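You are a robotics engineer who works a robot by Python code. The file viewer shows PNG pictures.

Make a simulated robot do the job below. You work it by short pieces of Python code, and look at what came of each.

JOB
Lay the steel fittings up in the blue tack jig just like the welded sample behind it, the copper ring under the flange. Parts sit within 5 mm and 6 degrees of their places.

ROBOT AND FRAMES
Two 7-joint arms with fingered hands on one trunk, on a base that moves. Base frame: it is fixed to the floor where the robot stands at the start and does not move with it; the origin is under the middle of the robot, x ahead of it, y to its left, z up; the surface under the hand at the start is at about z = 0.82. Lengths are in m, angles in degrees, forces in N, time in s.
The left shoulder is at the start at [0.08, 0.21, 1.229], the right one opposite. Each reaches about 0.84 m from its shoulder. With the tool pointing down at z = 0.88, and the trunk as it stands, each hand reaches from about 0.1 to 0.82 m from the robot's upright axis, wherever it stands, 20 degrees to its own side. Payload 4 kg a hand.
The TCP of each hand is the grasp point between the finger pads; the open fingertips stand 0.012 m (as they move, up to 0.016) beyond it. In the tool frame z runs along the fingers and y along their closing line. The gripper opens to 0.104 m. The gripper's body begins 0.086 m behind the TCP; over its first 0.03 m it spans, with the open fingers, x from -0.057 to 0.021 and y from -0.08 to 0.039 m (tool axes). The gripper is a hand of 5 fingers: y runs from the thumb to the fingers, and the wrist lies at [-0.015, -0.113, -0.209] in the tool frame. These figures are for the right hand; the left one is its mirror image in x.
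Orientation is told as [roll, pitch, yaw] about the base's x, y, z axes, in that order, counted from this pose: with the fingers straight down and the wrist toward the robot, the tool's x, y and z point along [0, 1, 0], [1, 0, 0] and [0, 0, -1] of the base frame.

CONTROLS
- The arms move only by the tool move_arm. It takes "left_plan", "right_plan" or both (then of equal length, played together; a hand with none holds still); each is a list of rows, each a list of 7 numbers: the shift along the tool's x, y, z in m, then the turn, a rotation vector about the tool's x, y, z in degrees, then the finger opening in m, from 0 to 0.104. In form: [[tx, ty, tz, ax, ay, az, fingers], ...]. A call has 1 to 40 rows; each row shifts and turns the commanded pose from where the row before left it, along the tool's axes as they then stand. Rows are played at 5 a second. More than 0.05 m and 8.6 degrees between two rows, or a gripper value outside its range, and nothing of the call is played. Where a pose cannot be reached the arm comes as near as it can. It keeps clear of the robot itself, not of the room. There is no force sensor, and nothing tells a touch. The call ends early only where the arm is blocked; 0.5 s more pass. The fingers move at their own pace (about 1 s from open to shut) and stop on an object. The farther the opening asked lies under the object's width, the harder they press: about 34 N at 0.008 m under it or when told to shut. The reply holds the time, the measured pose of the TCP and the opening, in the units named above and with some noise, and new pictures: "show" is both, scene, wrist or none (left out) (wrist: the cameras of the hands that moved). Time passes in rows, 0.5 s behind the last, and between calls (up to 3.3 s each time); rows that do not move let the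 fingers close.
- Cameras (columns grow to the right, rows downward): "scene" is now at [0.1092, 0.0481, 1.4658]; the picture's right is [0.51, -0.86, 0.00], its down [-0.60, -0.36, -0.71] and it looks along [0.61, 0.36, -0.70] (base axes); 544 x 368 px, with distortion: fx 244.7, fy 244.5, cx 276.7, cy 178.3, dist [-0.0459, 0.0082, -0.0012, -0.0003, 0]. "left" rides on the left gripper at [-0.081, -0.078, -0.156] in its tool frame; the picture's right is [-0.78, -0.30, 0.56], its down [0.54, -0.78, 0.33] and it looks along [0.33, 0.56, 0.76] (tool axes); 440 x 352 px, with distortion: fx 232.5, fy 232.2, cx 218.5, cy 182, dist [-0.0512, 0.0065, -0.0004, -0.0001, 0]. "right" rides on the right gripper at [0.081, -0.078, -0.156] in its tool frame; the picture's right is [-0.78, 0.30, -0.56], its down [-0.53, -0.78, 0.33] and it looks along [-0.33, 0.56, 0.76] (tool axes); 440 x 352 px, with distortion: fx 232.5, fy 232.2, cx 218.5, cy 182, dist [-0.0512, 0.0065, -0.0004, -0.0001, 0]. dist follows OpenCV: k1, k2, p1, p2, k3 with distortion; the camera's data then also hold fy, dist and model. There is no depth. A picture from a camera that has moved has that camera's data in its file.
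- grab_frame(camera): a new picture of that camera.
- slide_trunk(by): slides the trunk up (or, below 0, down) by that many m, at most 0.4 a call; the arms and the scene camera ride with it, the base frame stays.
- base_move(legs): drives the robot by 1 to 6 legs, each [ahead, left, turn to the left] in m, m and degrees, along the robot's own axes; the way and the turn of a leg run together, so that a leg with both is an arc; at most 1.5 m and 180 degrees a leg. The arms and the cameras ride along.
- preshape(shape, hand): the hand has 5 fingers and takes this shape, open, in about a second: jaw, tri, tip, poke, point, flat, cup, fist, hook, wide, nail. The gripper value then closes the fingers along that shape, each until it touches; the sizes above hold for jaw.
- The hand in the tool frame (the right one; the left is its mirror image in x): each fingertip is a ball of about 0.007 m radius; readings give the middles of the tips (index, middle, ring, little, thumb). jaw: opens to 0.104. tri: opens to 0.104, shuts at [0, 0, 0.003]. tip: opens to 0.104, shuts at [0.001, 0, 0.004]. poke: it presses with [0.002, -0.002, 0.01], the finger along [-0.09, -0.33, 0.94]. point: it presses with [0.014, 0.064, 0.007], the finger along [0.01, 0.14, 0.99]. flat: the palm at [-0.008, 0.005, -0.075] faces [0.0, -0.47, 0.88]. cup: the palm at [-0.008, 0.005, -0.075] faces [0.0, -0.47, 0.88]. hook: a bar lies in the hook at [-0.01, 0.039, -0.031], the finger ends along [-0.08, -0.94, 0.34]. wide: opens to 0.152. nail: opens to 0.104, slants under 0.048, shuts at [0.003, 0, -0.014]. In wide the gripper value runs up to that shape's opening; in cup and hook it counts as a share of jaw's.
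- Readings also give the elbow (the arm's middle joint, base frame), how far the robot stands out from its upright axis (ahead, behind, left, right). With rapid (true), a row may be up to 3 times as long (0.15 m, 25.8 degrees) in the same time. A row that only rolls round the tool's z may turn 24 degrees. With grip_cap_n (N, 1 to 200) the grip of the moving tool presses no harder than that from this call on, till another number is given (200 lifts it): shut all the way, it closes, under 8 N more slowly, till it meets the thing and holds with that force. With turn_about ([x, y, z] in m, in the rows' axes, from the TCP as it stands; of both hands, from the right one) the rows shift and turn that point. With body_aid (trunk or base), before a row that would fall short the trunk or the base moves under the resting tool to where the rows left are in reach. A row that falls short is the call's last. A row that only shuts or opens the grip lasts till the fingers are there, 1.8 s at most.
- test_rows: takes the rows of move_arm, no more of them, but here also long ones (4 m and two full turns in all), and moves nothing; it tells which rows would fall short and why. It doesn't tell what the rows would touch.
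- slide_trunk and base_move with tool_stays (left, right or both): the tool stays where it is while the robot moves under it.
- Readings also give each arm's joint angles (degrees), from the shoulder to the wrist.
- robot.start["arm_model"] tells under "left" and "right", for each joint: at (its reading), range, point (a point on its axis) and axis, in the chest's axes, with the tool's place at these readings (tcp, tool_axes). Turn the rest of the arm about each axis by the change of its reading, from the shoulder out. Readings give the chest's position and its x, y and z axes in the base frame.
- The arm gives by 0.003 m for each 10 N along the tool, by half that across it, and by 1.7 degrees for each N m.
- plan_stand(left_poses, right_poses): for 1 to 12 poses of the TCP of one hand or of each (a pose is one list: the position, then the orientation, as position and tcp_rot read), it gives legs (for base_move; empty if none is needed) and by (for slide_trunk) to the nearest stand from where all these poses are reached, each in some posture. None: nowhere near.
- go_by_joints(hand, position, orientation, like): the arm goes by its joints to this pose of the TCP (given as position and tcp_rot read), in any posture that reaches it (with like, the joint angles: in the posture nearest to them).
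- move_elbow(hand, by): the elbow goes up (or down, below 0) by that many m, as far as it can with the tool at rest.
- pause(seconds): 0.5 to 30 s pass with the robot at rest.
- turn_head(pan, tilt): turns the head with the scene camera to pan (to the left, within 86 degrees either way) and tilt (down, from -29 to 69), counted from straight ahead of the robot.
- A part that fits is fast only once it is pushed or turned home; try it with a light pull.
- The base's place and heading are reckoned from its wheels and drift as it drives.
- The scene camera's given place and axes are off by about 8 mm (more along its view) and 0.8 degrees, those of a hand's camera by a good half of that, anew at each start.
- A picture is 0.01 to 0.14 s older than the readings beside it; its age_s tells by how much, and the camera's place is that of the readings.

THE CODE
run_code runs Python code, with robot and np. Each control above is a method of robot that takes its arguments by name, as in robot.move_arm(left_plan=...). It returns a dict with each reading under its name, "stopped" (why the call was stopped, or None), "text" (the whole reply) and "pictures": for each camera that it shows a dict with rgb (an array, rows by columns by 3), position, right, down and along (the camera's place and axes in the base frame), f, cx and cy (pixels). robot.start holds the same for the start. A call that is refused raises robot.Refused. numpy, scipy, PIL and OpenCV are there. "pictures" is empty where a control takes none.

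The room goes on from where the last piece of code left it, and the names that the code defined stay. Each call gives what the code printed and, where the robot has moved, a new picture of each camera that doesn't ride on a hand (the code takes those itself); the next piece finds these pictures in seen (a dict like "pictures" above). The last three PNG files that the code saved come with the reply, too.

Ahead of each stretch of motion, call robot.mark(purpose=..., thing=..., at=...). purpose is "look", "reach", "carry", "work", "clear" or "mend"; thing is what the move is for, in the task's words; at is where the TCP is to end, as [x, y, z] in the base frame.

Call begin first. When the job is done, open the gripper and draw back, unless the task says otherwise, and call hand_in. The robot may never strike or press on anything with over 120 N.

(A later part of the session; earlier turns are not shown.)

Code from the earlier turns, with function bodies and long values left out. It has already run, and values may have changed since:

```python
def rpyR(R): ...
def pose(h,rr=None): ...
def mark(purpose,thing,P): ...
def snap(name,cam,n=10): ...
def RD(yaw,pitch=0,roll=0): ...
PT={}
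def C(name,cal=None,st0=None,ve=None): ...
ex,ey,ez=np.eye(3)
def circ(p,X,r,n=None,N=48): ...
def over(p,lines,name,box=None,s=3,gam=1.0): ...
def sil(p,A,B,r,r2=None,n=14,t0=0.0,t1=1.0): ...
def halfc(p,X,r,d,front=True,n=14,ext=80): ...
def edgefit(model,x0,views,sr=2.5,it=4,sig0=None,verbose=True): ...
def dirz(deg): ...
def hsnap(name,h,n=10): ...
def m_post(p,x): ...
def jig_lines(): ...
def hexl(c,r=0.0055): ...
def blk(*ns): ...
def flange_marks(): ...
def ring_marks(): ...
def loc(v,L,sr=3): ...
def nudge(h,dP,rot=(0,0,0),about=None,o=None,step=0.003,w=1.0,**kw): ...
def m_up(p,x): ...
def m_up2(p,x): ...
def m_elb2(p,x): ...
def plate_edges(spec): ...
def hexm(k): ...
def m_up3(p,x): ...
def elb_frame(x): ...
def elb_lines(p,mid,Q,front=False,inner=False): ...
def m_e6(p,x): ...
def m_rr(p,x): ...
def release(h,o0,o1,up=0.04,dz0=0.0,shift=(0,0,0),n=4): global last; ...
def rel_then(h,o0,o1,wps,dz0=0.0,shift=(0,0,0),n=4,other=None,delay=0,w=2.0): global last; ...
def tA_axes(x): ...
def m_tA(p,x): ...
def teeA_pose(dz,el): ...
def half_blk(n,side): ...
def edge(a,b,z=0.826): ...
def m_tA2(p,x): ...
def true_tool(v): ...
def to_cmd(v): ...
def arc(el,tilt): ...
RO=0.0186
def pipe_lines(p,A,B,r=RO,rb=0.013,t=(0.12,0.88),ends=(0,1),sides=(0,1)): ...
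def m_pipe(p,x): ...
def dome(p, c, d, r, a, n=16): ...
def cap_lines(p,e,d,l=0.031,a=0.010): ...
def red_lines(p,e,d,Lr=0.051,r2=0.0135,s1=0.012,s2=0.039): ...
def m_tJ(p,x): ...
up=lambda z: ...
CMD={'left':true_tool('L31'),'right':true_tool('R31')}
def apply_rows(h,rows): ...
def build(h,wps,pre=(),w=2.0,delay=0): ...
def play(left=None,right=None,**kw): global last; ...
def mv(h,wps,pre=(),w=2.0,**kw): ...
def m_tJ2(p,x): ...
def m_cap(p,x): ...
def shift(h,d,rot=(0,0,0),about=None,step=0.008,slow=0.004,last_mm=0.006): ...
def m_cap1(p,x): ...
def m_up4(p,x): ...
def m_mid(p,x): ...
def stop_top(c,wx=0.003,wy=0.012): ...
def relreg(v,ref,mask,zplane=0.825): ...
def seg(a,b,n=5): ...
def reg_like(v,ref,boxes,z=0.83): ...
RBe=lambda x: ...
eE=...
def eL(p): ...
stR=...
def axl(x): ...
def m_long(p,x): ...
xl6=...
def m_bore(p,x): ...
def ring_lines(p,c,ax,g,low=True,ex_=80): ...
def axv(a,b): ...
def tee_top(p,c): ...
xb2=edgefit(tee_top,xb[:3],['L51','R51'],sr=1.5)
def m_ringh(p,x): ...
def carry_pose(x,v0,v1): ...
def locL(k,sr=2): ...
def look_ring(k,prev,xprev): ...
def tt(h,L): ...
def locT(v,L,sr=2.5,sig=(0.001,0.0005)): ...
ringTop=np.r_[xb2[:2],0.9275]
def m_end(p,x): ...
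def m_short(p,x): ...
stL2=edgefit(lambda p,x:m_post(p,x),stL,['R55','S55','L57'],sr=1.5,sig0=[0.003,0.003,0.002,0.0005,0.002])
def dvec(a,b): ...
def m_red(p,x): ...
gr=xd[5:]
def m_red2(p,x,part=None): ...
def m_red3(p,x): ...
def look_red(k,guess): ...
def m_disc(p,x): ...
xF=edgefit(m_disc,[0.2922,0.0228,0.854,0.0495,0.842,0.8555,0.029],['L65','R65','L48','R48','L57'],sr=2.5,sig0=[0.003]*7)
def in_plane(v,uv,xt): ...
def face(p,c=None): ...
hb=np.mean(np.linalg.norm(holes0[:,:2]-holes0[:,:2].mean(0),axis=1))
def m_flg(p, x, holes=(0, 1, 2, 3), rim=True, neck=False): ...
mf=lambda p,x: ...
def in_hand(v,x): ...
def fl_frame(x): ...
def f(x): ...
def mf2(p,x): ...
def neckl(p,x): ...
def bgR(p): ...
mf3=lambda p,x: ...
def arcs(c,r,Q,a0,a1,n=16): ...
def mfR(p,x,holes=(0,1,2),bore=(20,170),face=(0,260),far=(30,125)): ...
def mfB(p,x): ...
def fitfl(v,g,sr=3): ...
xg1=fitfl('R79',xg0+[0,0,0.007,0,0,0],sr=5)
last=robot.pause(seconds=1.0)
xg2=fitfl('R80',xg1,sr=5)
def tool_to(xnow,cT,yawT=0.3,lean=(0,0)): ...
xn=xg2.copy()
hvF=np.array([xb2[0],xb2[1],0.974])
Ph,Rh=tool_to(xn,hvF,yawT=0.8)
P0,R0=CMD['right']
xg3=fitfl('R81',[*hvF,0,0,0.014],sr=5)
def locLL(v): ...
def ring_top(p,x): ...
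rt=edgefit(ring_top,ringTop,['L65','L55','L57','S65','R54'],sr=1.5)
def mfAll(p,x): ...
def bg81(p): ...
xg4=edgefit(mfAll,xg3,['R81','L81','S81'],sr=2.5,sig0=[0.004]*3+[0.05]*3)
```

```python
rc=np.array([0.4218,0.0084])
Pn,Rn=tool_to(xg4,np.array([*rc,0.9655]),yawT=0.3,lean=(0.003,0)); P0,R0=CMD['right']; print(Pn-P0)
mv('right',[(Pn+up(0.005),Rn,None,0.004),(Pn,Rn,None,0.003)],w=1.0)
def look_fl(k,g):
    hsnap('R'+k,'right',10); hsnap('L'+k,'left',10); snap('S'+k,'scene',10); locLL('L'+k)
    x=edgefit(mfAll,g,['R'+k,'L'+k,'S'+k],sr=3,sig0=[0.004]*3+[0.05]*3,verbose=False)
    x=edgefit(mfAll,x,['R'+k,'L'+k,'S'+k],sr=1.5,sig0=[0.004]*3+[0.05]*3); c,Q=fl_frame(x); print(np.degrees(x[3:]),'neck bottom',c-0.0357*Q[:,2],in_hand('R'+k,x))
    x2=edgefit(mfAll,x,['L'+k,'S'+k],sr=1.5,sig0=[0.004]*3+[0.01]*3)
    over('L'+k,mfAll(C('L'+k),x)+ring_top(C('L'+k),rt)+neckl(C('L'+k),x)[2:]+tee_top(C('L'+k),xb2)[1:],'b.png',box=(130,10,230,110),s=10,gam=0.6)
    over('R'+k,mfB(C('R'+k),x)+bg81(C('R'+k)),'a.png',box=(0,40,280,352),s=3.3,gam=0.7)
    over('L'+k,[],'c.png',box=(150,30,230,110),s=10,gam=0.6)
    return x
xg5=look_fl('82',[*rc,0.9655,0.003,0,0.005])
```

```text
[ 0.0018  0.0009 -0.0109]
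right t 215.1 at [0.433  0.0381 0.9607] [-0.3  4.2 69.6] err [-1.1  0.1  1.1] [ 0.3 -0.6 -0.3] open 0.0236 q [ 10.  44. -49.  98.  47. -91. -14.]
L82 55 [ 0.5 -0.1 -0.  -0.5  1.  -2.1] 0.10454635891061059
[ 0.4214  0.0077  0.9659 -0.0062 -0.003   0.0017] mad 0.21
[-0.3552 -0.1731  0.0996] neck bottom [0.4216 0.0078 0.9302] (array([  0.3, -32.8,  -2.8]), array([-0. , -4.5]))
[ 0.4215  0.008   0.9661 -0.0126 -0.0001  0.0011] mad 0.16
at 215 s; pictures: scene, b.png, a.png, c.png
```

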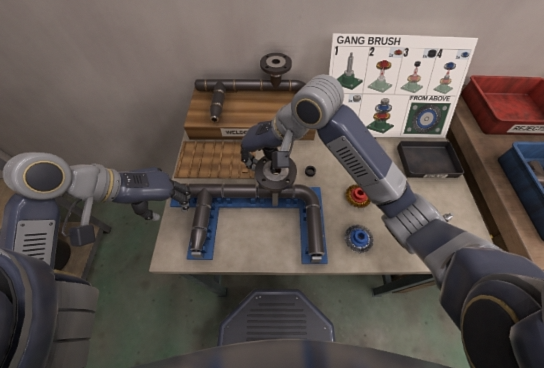

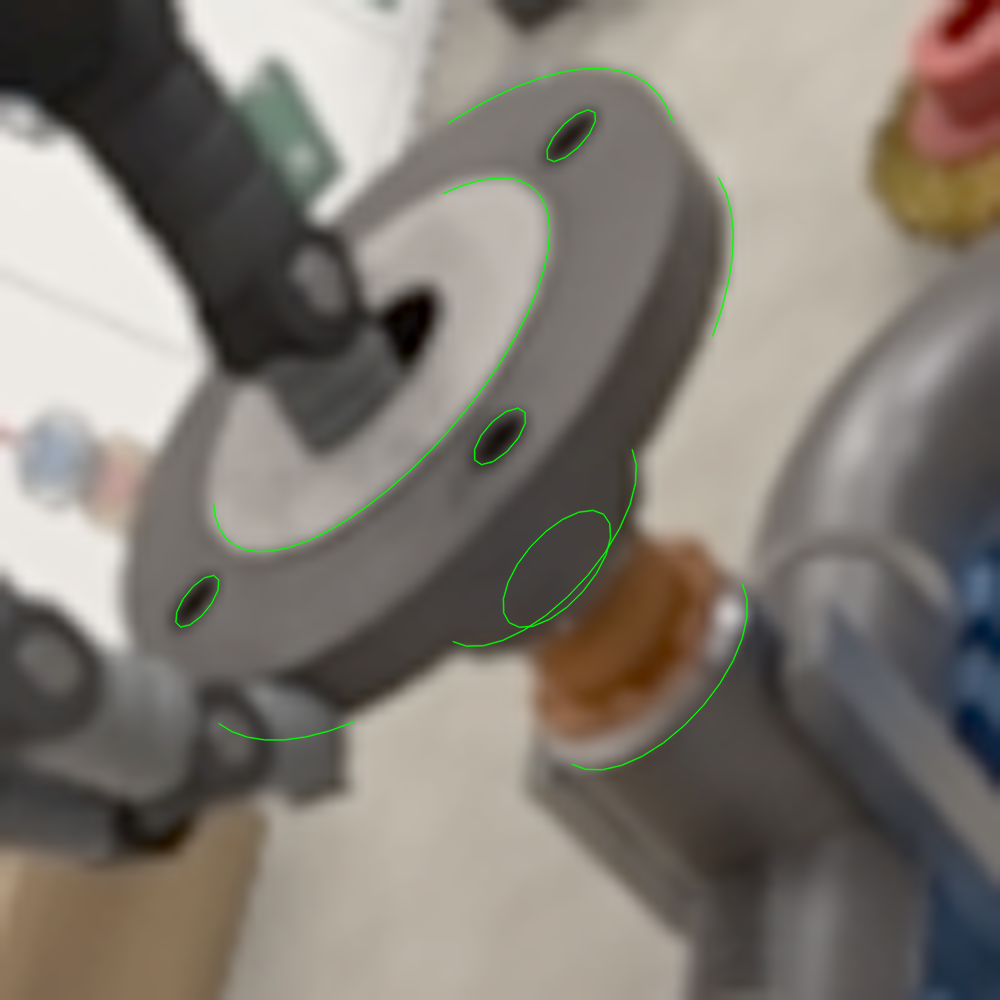

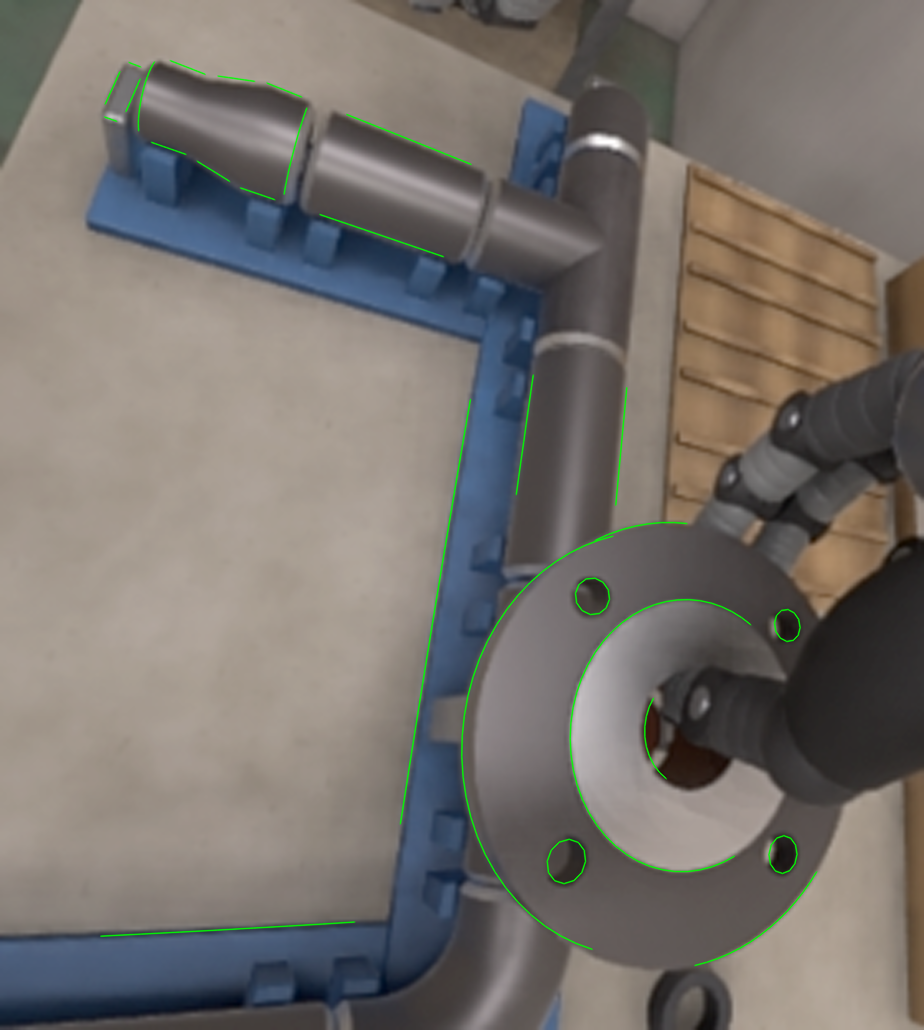

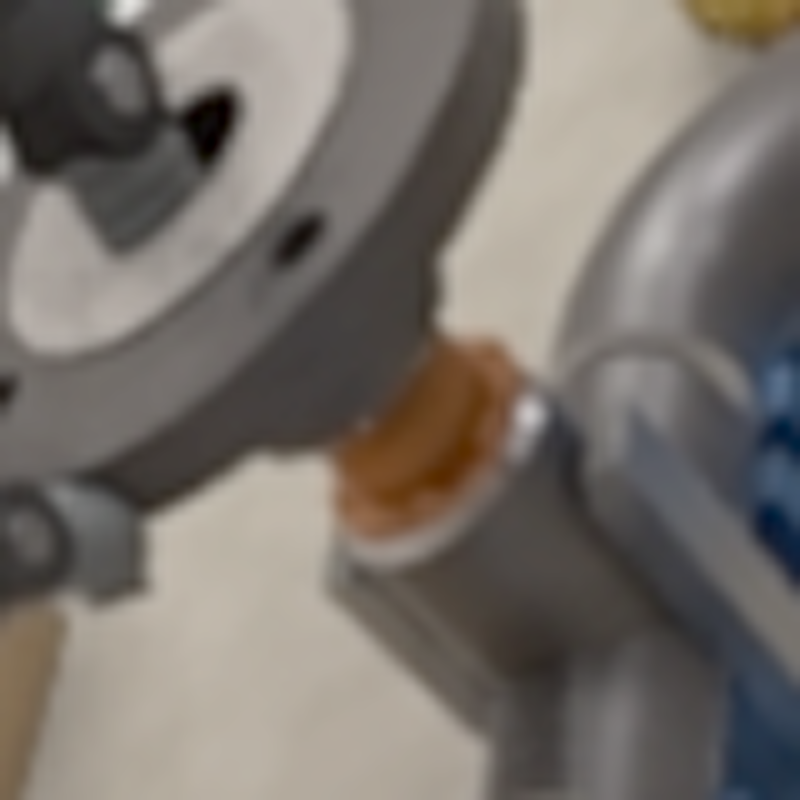

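```python
P0,R0=CMD['right']
mark('work','flange',P0-up(0.017))
mv('right',[(P0+[0.0001,0.0004,-0.0075],R0,None,0.0025)],w=1.0)
xg6=look_fl('83',xg5+[0,0.0003,-0.0075,0,0,0])
```

```text
right t 216.3 at [0.4337 0.0385 0.9546] [-0.3  4.4 69.5] err [-0.5  0.2  2.5] [ 0.1 -0.6 -0.4] open 0.0236 q [ 10.  43. -50.  97.  46. -90. -15.]
L83 55 [ 0.5 -0.1 -0.2 -0.5  0.8 -2. ] 0.11261069228314113
[ 0.4222  0.0081  0.9584 -0.0186  0.0099  0.0011] mad 0.31
[-1.0646  0.5652  0.0651] neck bottom [0.4229 0.0078 0.9227] (array([  0.1, -32.7,  -1.3]), array([ 0.9, -4.2]))
[ 0.4214  0.0086  0.9584 -0.0134  0.0018  0.0007] mad 0.18
at 216 s; pictures: scene, b.png, a.png, c.png
```

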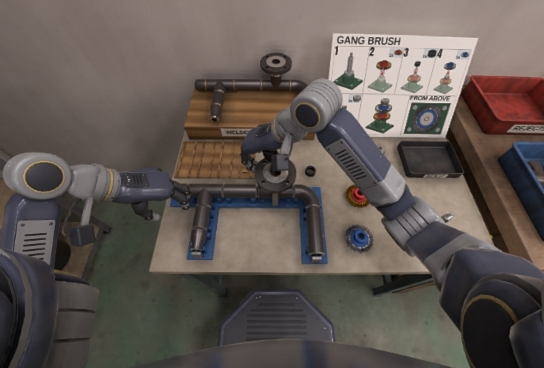

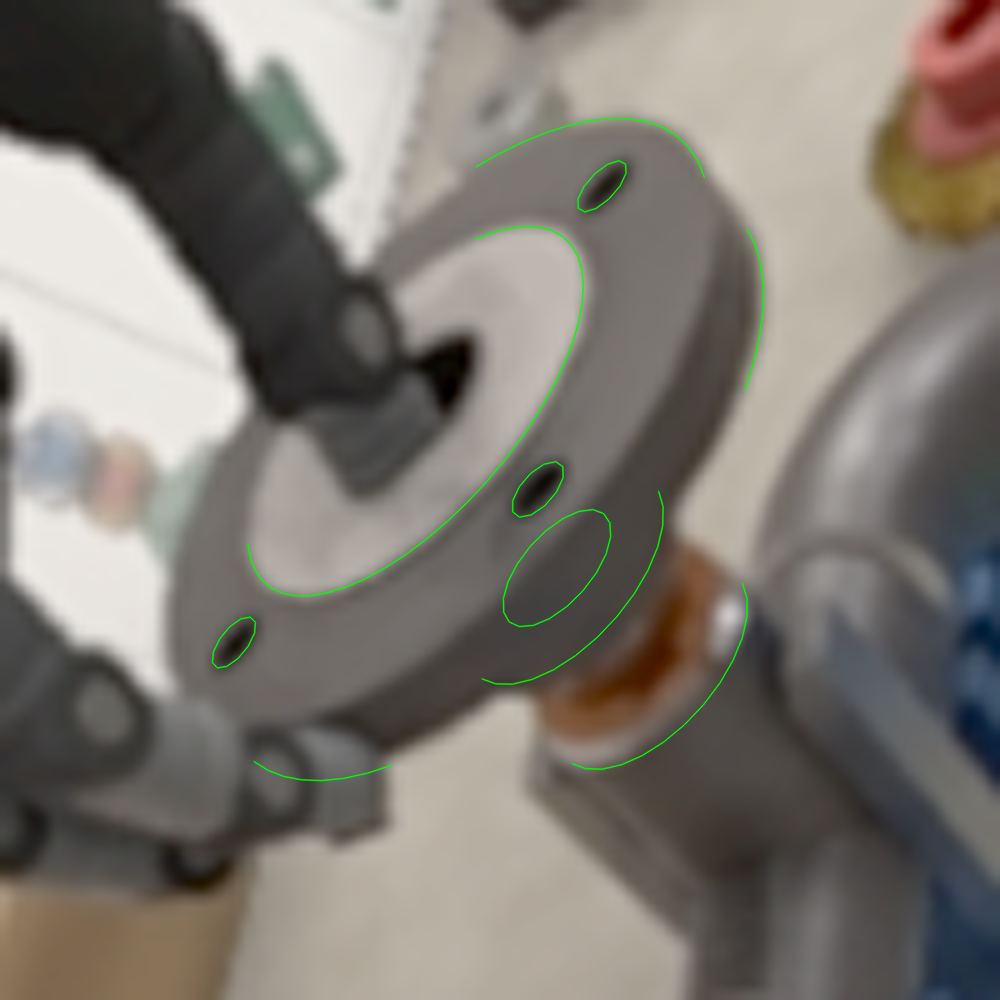

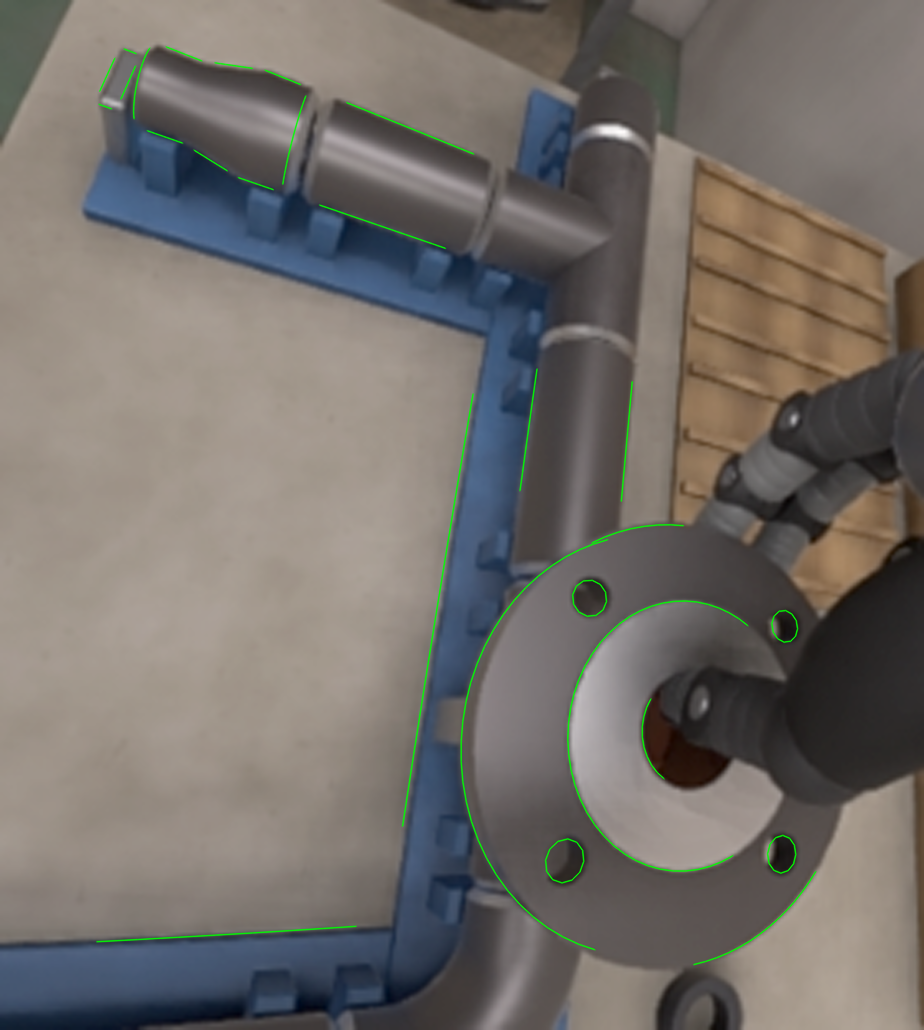

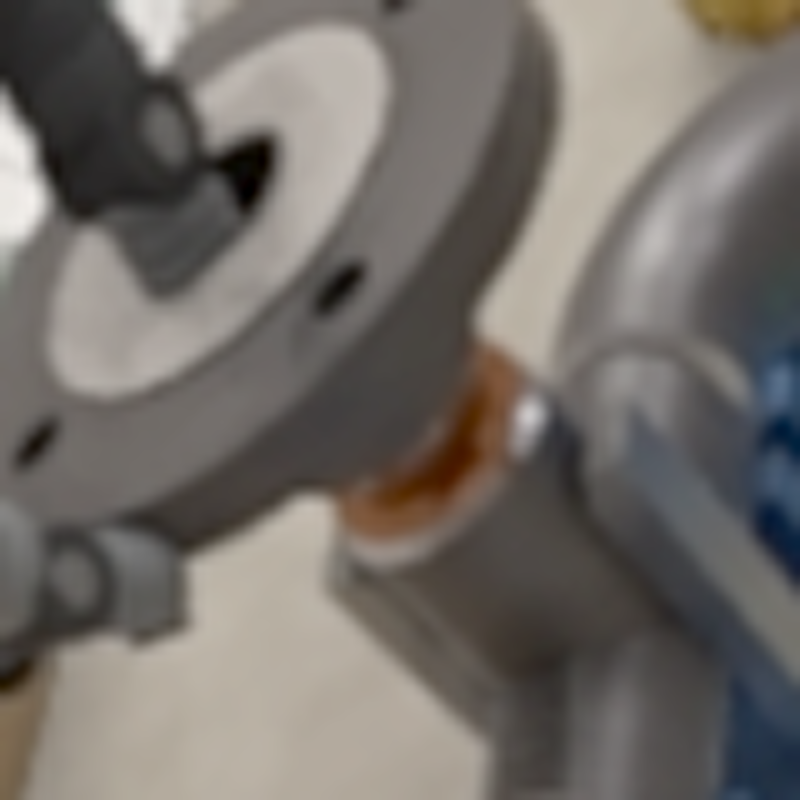

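```python
P0,R0=CMD['right']
mv('right',[(P0+[0,0,-0.0125],R0,None,0.003)],w=1.0)
xg7=look_fl('84',[0.4216,0.0085,0.9490,0,0.0,0.001]); print(np.array(last['right_fingertips']))
```

```text
right t 217.7 at [0.4333 0.0395 0.9447] [-0.3  4.4 69.4] err [-0.9  1.1  5.1] [ 0.1 -0.6 -0.5] open 0.0235 q [ 11.  42. -50.  97.  45. -89. -16.]
L84 55 [ 0.8 -0.  -0.2 -0.3  1.  -1.8] 0.09381662858803708
[ 0.4216  0.009   0.9499 -0.001   0.0041  0.0033] mad 0.24
[-0.0592  0.2332  0.1906] neck bottom [0.4216 0.0089 0.9142] (array([  0.3, -32.9,  -2.7]), array([-0.2, -4.2]))
[ 0.4217  0.0084  0.9495 -0.0011  0.0032  0.0034] mad 0.18
[[ 0.0094  0.0202  0.0035]
 [-0.0081  0.0196  0.0024]
 [-0.0252 -0.0039 -0.0658]
 [-0.0374 -0.0045 -0.0702]
 [ 0.0013 -0.0221  0.0031]]
at 218 s; pictures: scene, b.png, a.png, c.png
```

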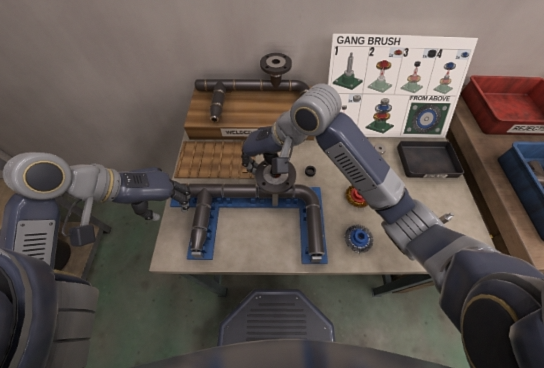

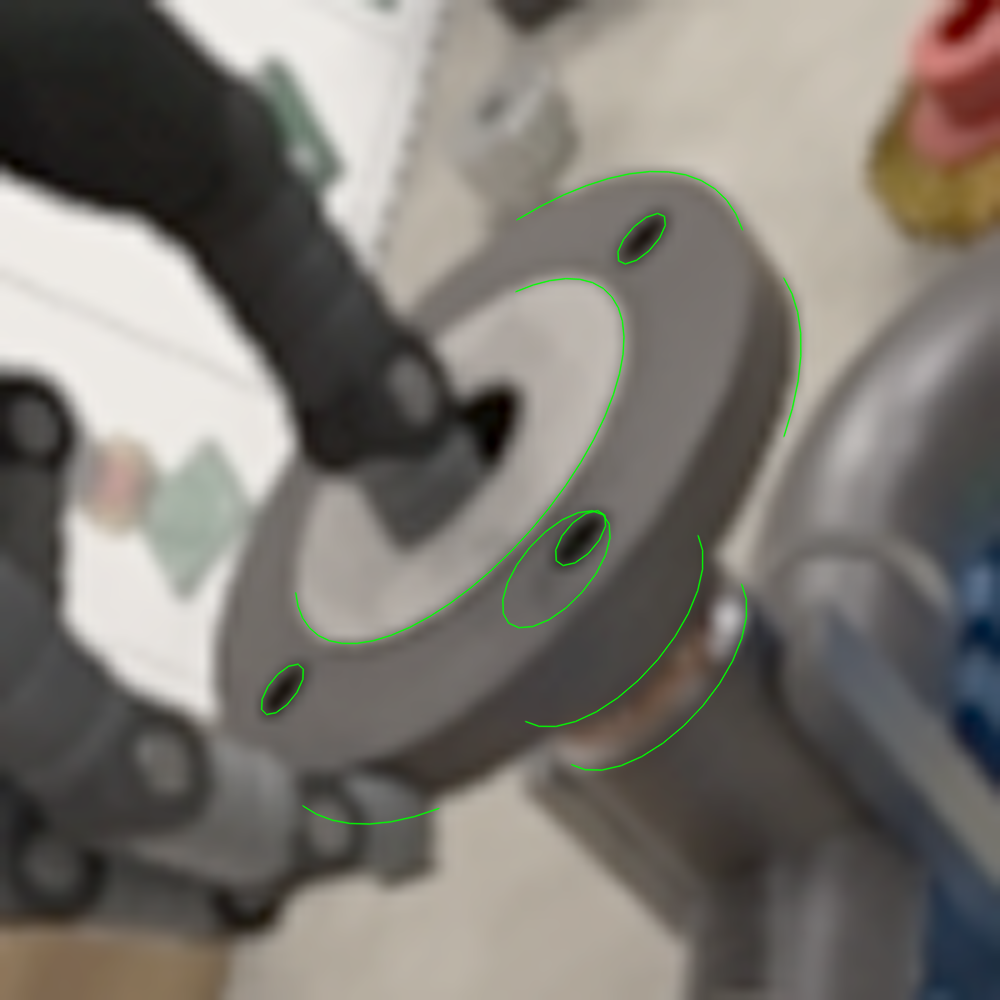

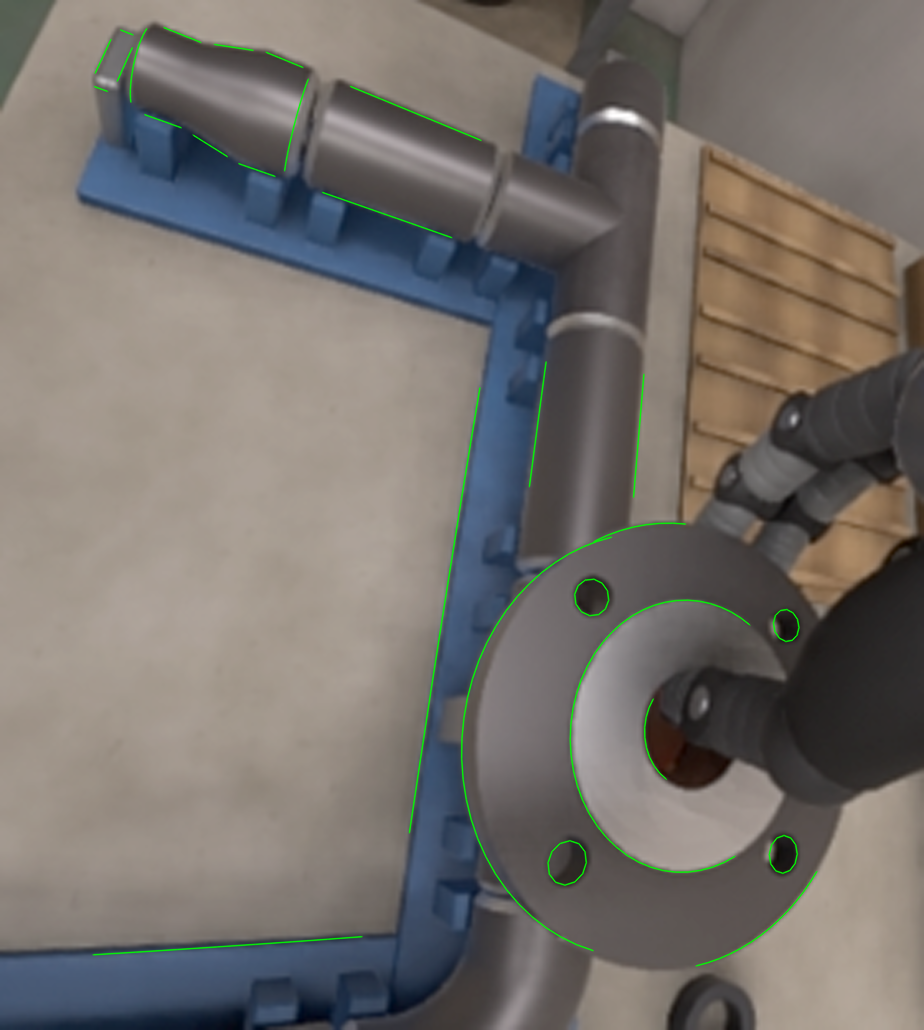

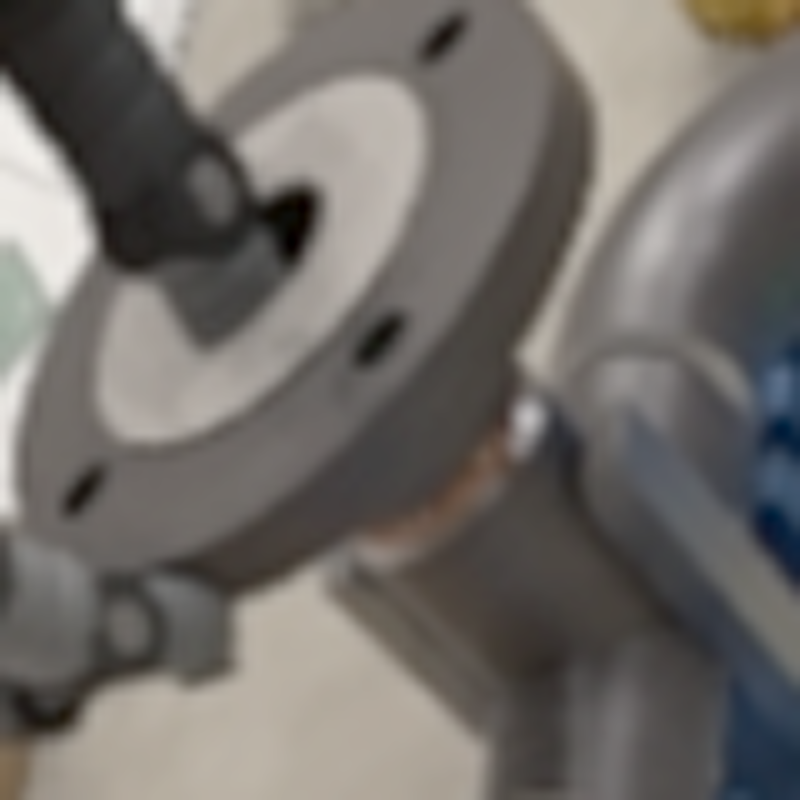

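```python
P0,R0=CMD['right']
mark('clear','flange',P0+up(0.05))
mv('right',[(P0+up(0.0015),R0,0.026,0.002)],w=1.0) if False else None
d=(up(0.0015))@R0
play(right=[[*d,0,0,0,0.026],[0,0,0,0,0,0,0.034],[0,0,0,0,0,0,0.042]])
print(np.array(last['right_fingertips']))
xg8=look_fl('85',xg7)
```

```text
right t 219.3 at [0.4334 0.0384 0.9443] [-0.2  4.8 69.6] err [-0.8  0.1  3.2] [-0.2 -0.3 -0.3] open 0.0424 q [ 11.  42. -50.  96.  45. -89. -16.]
[[ 0.0094  0.0281  0.004 ]
 [-0.0086  0.0283  0.0038]
 [-0.0253 -0.0075 -0.0581]
 [-0.0366 -0.0077 -0.0629]
 [ 0.0003 -0.0296  0.0034]]
L85 55 [ 0.5 -0.3  0.   0.3  1.1 -1.7] 0.1272271316155269
[ 0.4225  0.0081  0.9502 -0.0326  0.0039  0.0059] mad 0.32
[-1.8687  0.2261  0.3353] neck bottom [0.4237 0.008  0.9145] (array([ -0.4, -32.6,  -3.2]), array([ 1.6, -5.2]))
[ 0.4217  0.0082  0.9494 -0.0008 -0.0021  0.0075] mad 0.17
at 219 s; pictures: scene, b.png, a.png, c.png
```

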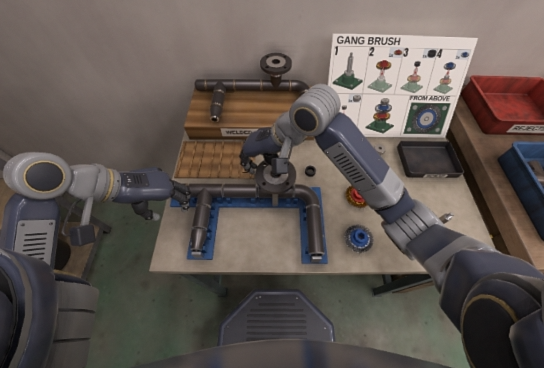

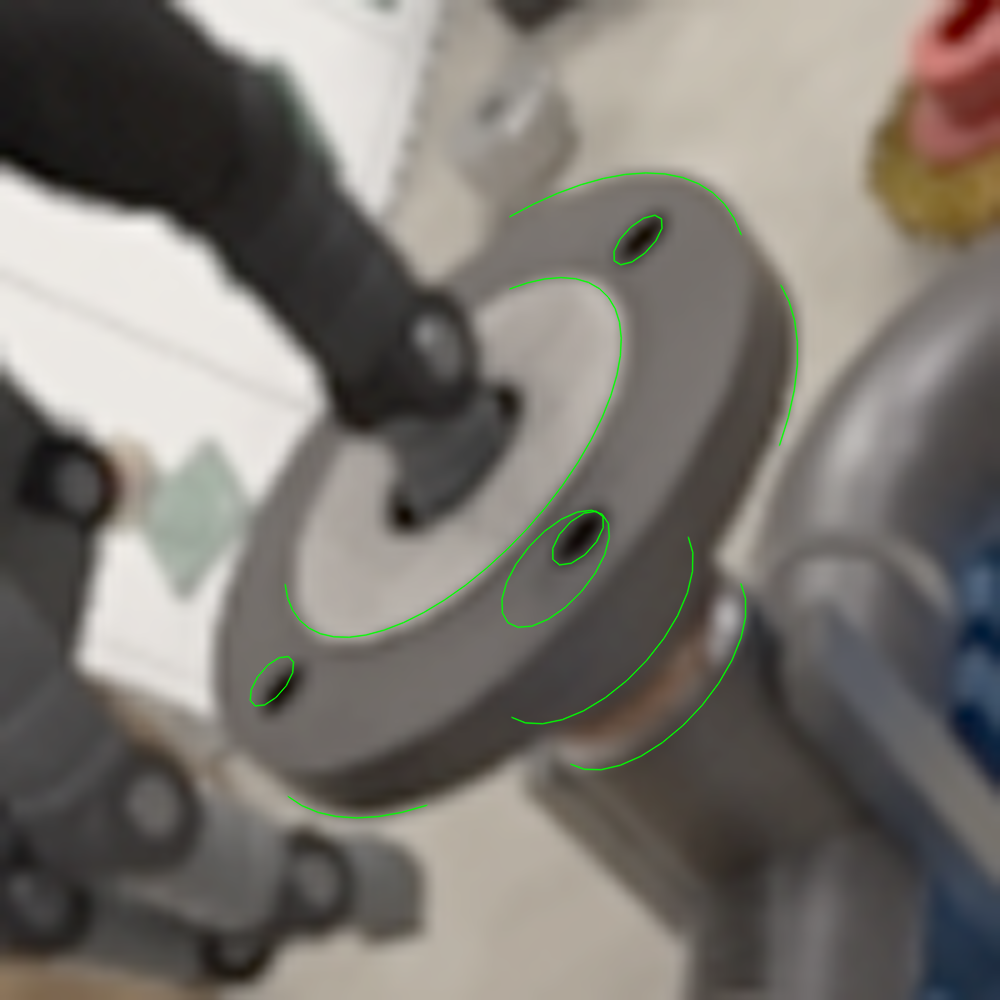

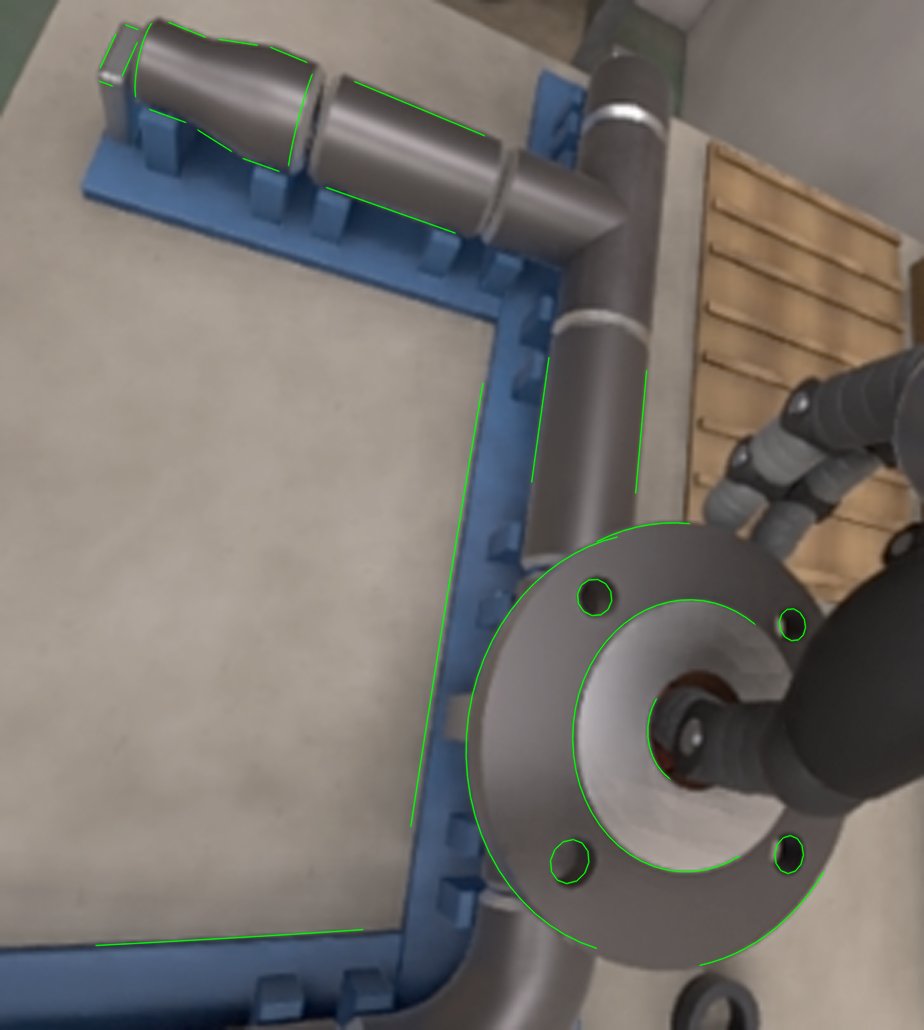

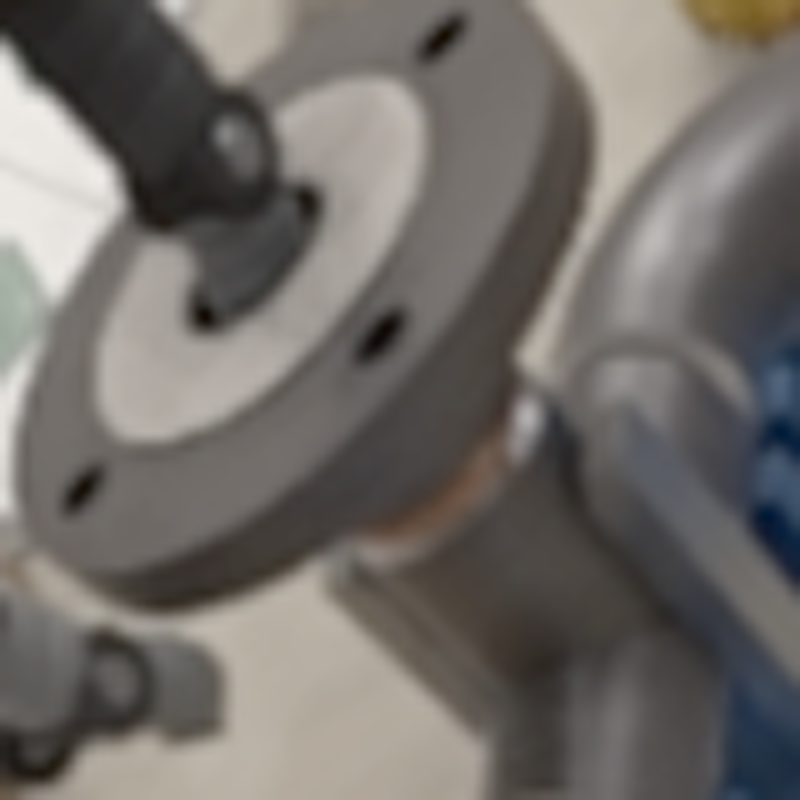

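```python
P0,R0=CMD['right']; eR=np.array([0.39,-0.19,1.0])
mark('clear','flange',eR)
mv('right',[(P0+up(0.014),R0,None,0.005),(P0+up(0.04),R0,None,0.013),(P0+[-0.008,-0.03,0.065],R0,0.06,0.025),(eR,RD(70),0.08,0.04)])
hsnap('R86','right',10); hsnap('L86','left',10); snap('S86','scene',10)
over('R86',[],'a.png',s=2.5,gam=0.75); over('L86',[],'b.png',s=2.5,gam=0.75); over('S86',[],'c.png',box=(150,40,400,280),s=4.5,gam=0.75)
```

```text
right t 223.1 at [ 0.3896 -0.1891  1.0003] [-0.1 -0.1 70. ] err [-0.4  0.9  0.3] [ 0.1 -0.1 -0. ] open 0.0799 q [  62.   44.  -56.  114.   77. -102.  -36.]
at 223 s; pictures: scene, a.png, b.png, c.png
```

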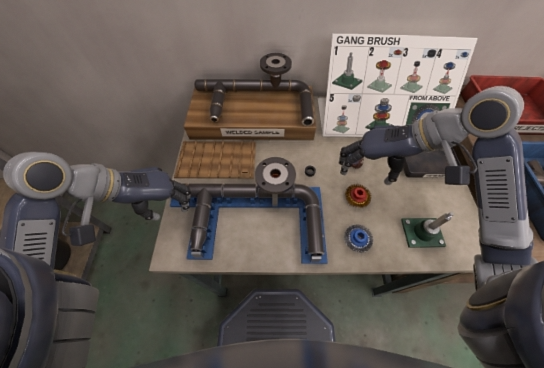

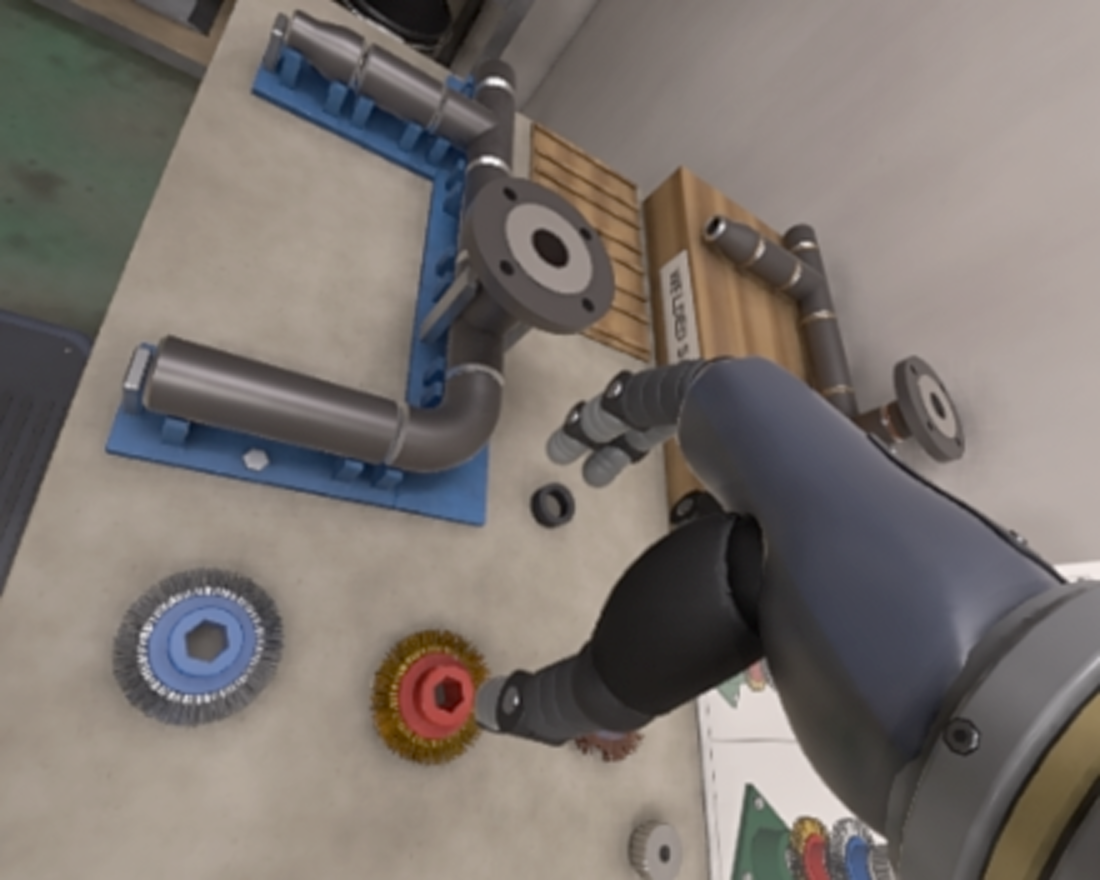

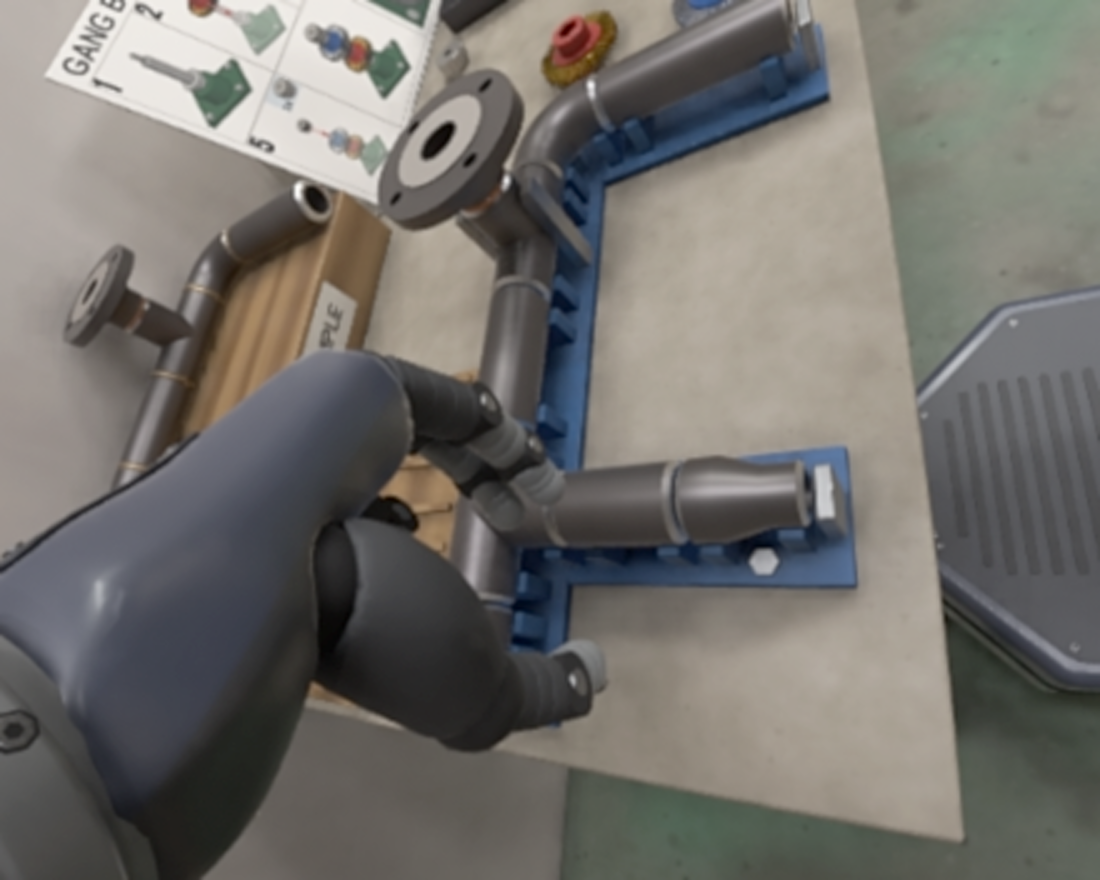

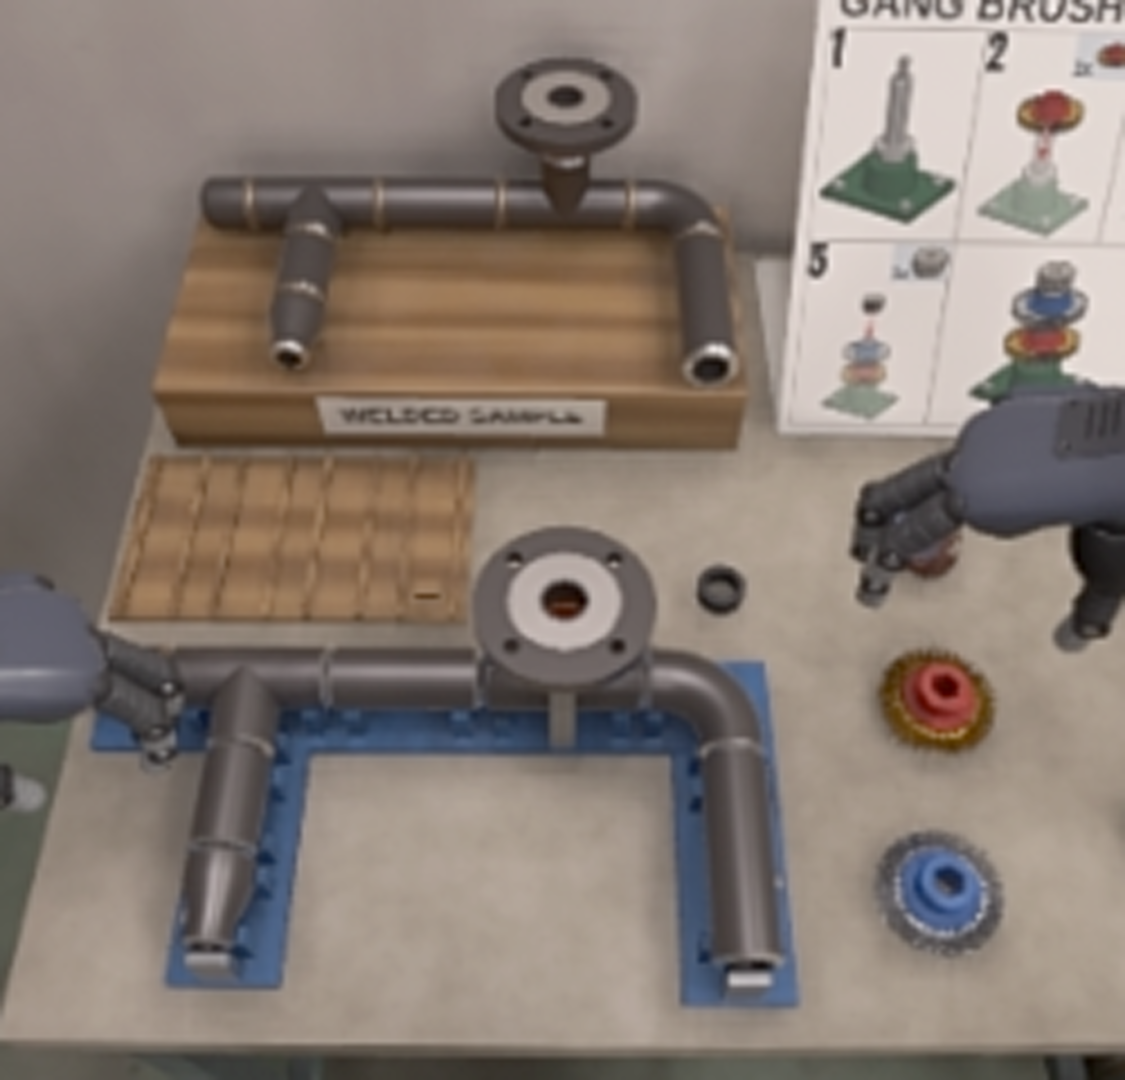

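```python
eL_=np.array([0.33,0.30,1.01])
mark('clear','reducer',eL_)
mv('left',[(eL_,RD(-50),0.08,0.03)])
hsnap('R87','right',10); hsnap('L87','left',10); snap('S87','scene',10)
locT('R87',lambda p:m_post(None,stR)+m_post(None,stL2)+hexm('hexR')+edge((0.3885,-0.05),(0.388,0.16),0.8245),sr=2.5,sig=(0.0008,0.0005))
locT('L87',lambda p:m_post(None,stR)+m_post(None,stL2)+hexm('hexL'),sr=2.5,sig=(0.0008,0.0005))
locLL('L86')
def mfE(p,x): 
    c,Q=fl_frame(x); n=Q[:,2]
    return [circ(p,c,0.0124,n,N=24),circ(p,c,xF[6],n,N=36),halfc(p,c-0.0131*n,xF[3],n,ext=80,n=24)]+[circ(p,c+Q@(hb*dirz(a))-0.0013*n,0.0042,n,N=12) for a in(225,135,45,-45)]
VS=['R87','L86','L87','S87']
xE=edgefit(mfE,[0.4217,0.0083,0.9495,0,0,0.005],VS,sr=2,sig0=[0.004]*3+[0.05,0.05,0.1]); print('flange',xE[:3],np.degrees(xE[3:]))
xS=edgefit(mfE,[*PT['sf'],0,0,0.005],['R87','L86','S87','L48'],sr=2,sig0=[0.004]*3+[0.02,0.02,0.2]); print('sample flange',xS[:3],np.degrees(xS[3:]))
x_=edgefit(lambda p,x:pipe_lines(p,*axl(x)[:2],ends=(0,)),xl6,['R87','L86','S87'],sr=2,sig0=[0.004]*3+[0.03,0.05,0.0001]); print('long',x_[:3],np.degrees(x_[3:5]))
x_=edgefit(lambda p,x:pipe_lines(p,*axl(x)[:2],ends=(0,)),[0.3398,0.197,0.861,0.005,0,0.06],['R87','L86','S87'],sr=1.5,sig0=[0.002]*3+[0.03,0.03,0.0001]); print('short',x_[:3],np.degrees(x_[3:5]))
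x_=edgefit(lambda p,x:red_lines(p,x[:3],-dvec(*x[3:]),*gr),[0.308,0.1968,0.861,0,0],['R87','L86','S87'],sr=1.5,sig0=[0.002]*3+[0.05,0.05]); print('reducer',x_[:3],np.degrees(x_[3:5]))
x_=edgefit(m_end,eE,['L86'],sr=1,sig0=[0.002,0.0005,0.0005],verbose=False)
over('L87',mfE(C('L87'),xE),'a.png',s=2.5,gam=0.75); over('S87',mfE(C('S87'),xE)+mfE(C('S87'),xS),'b.png',box=(150,40,400,280),s=4.5,gam=0.75); over('R87',mfE(C('R87'),xE)+mfE(C('R87'),xS),'c.png',box=(30,0,400,220),s=3,gam=0.75)
```

```text
left t 224.6 at [0.3275 0.2986 1.0115] [  0.1   0.2 -50. ] err [-2.5 -1.4  1.5] [ 0.2  0.1 -0. ] open 0.0808 q [ 97.  50. -65. 121.  87. -99. -35.]
R87 shift mm [-0.2 -0.4  0.5] turn [-0.01 -0.   -0.08]
L87 shift mm [ 1.4 -0.9  0.5] turn [-0. -0. -0.]
L86 55 [-1.   0.3  0.3 -1.2 -0.2  0.3] 0.09115582820222397
[ 0.4219  0.008   0.9495  0.0024 -0.0018  0.008 ] mad 0.19
flange [0.4219 0.008  0.9495] [ 0.138  -0.1048  0.4571]
[ 0.8103  0.0107  0.9893  0.0105 -0.0103 -0.0004] mad 0.29
sample flange [0.8103 0.0107 0.9893] [ 0.604  -0.5884 -0.0244]
[ 0.3104 -0.0909  0.8612  0.0104  0.0077  0.1212] mad 0.25
long [ 0.3104 -0.0909  0.8612] [0.5933 0.442 ]
[ 0.339   0.1971  0.8608  0.0036 -0.0021  0.06  ] mad 0.28
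short [0.339  0.1971 0.8608] [ 0.2085 -0.1178]
[ 0.3081  0.197   0.861  -0.0111 -0.025 ] mad 0.28
reducer [0.3081 0.197  0.861 ] [-0.6333 -1.4347]
at 225 s; pictures: scene, a.png, b.png, c.png
```

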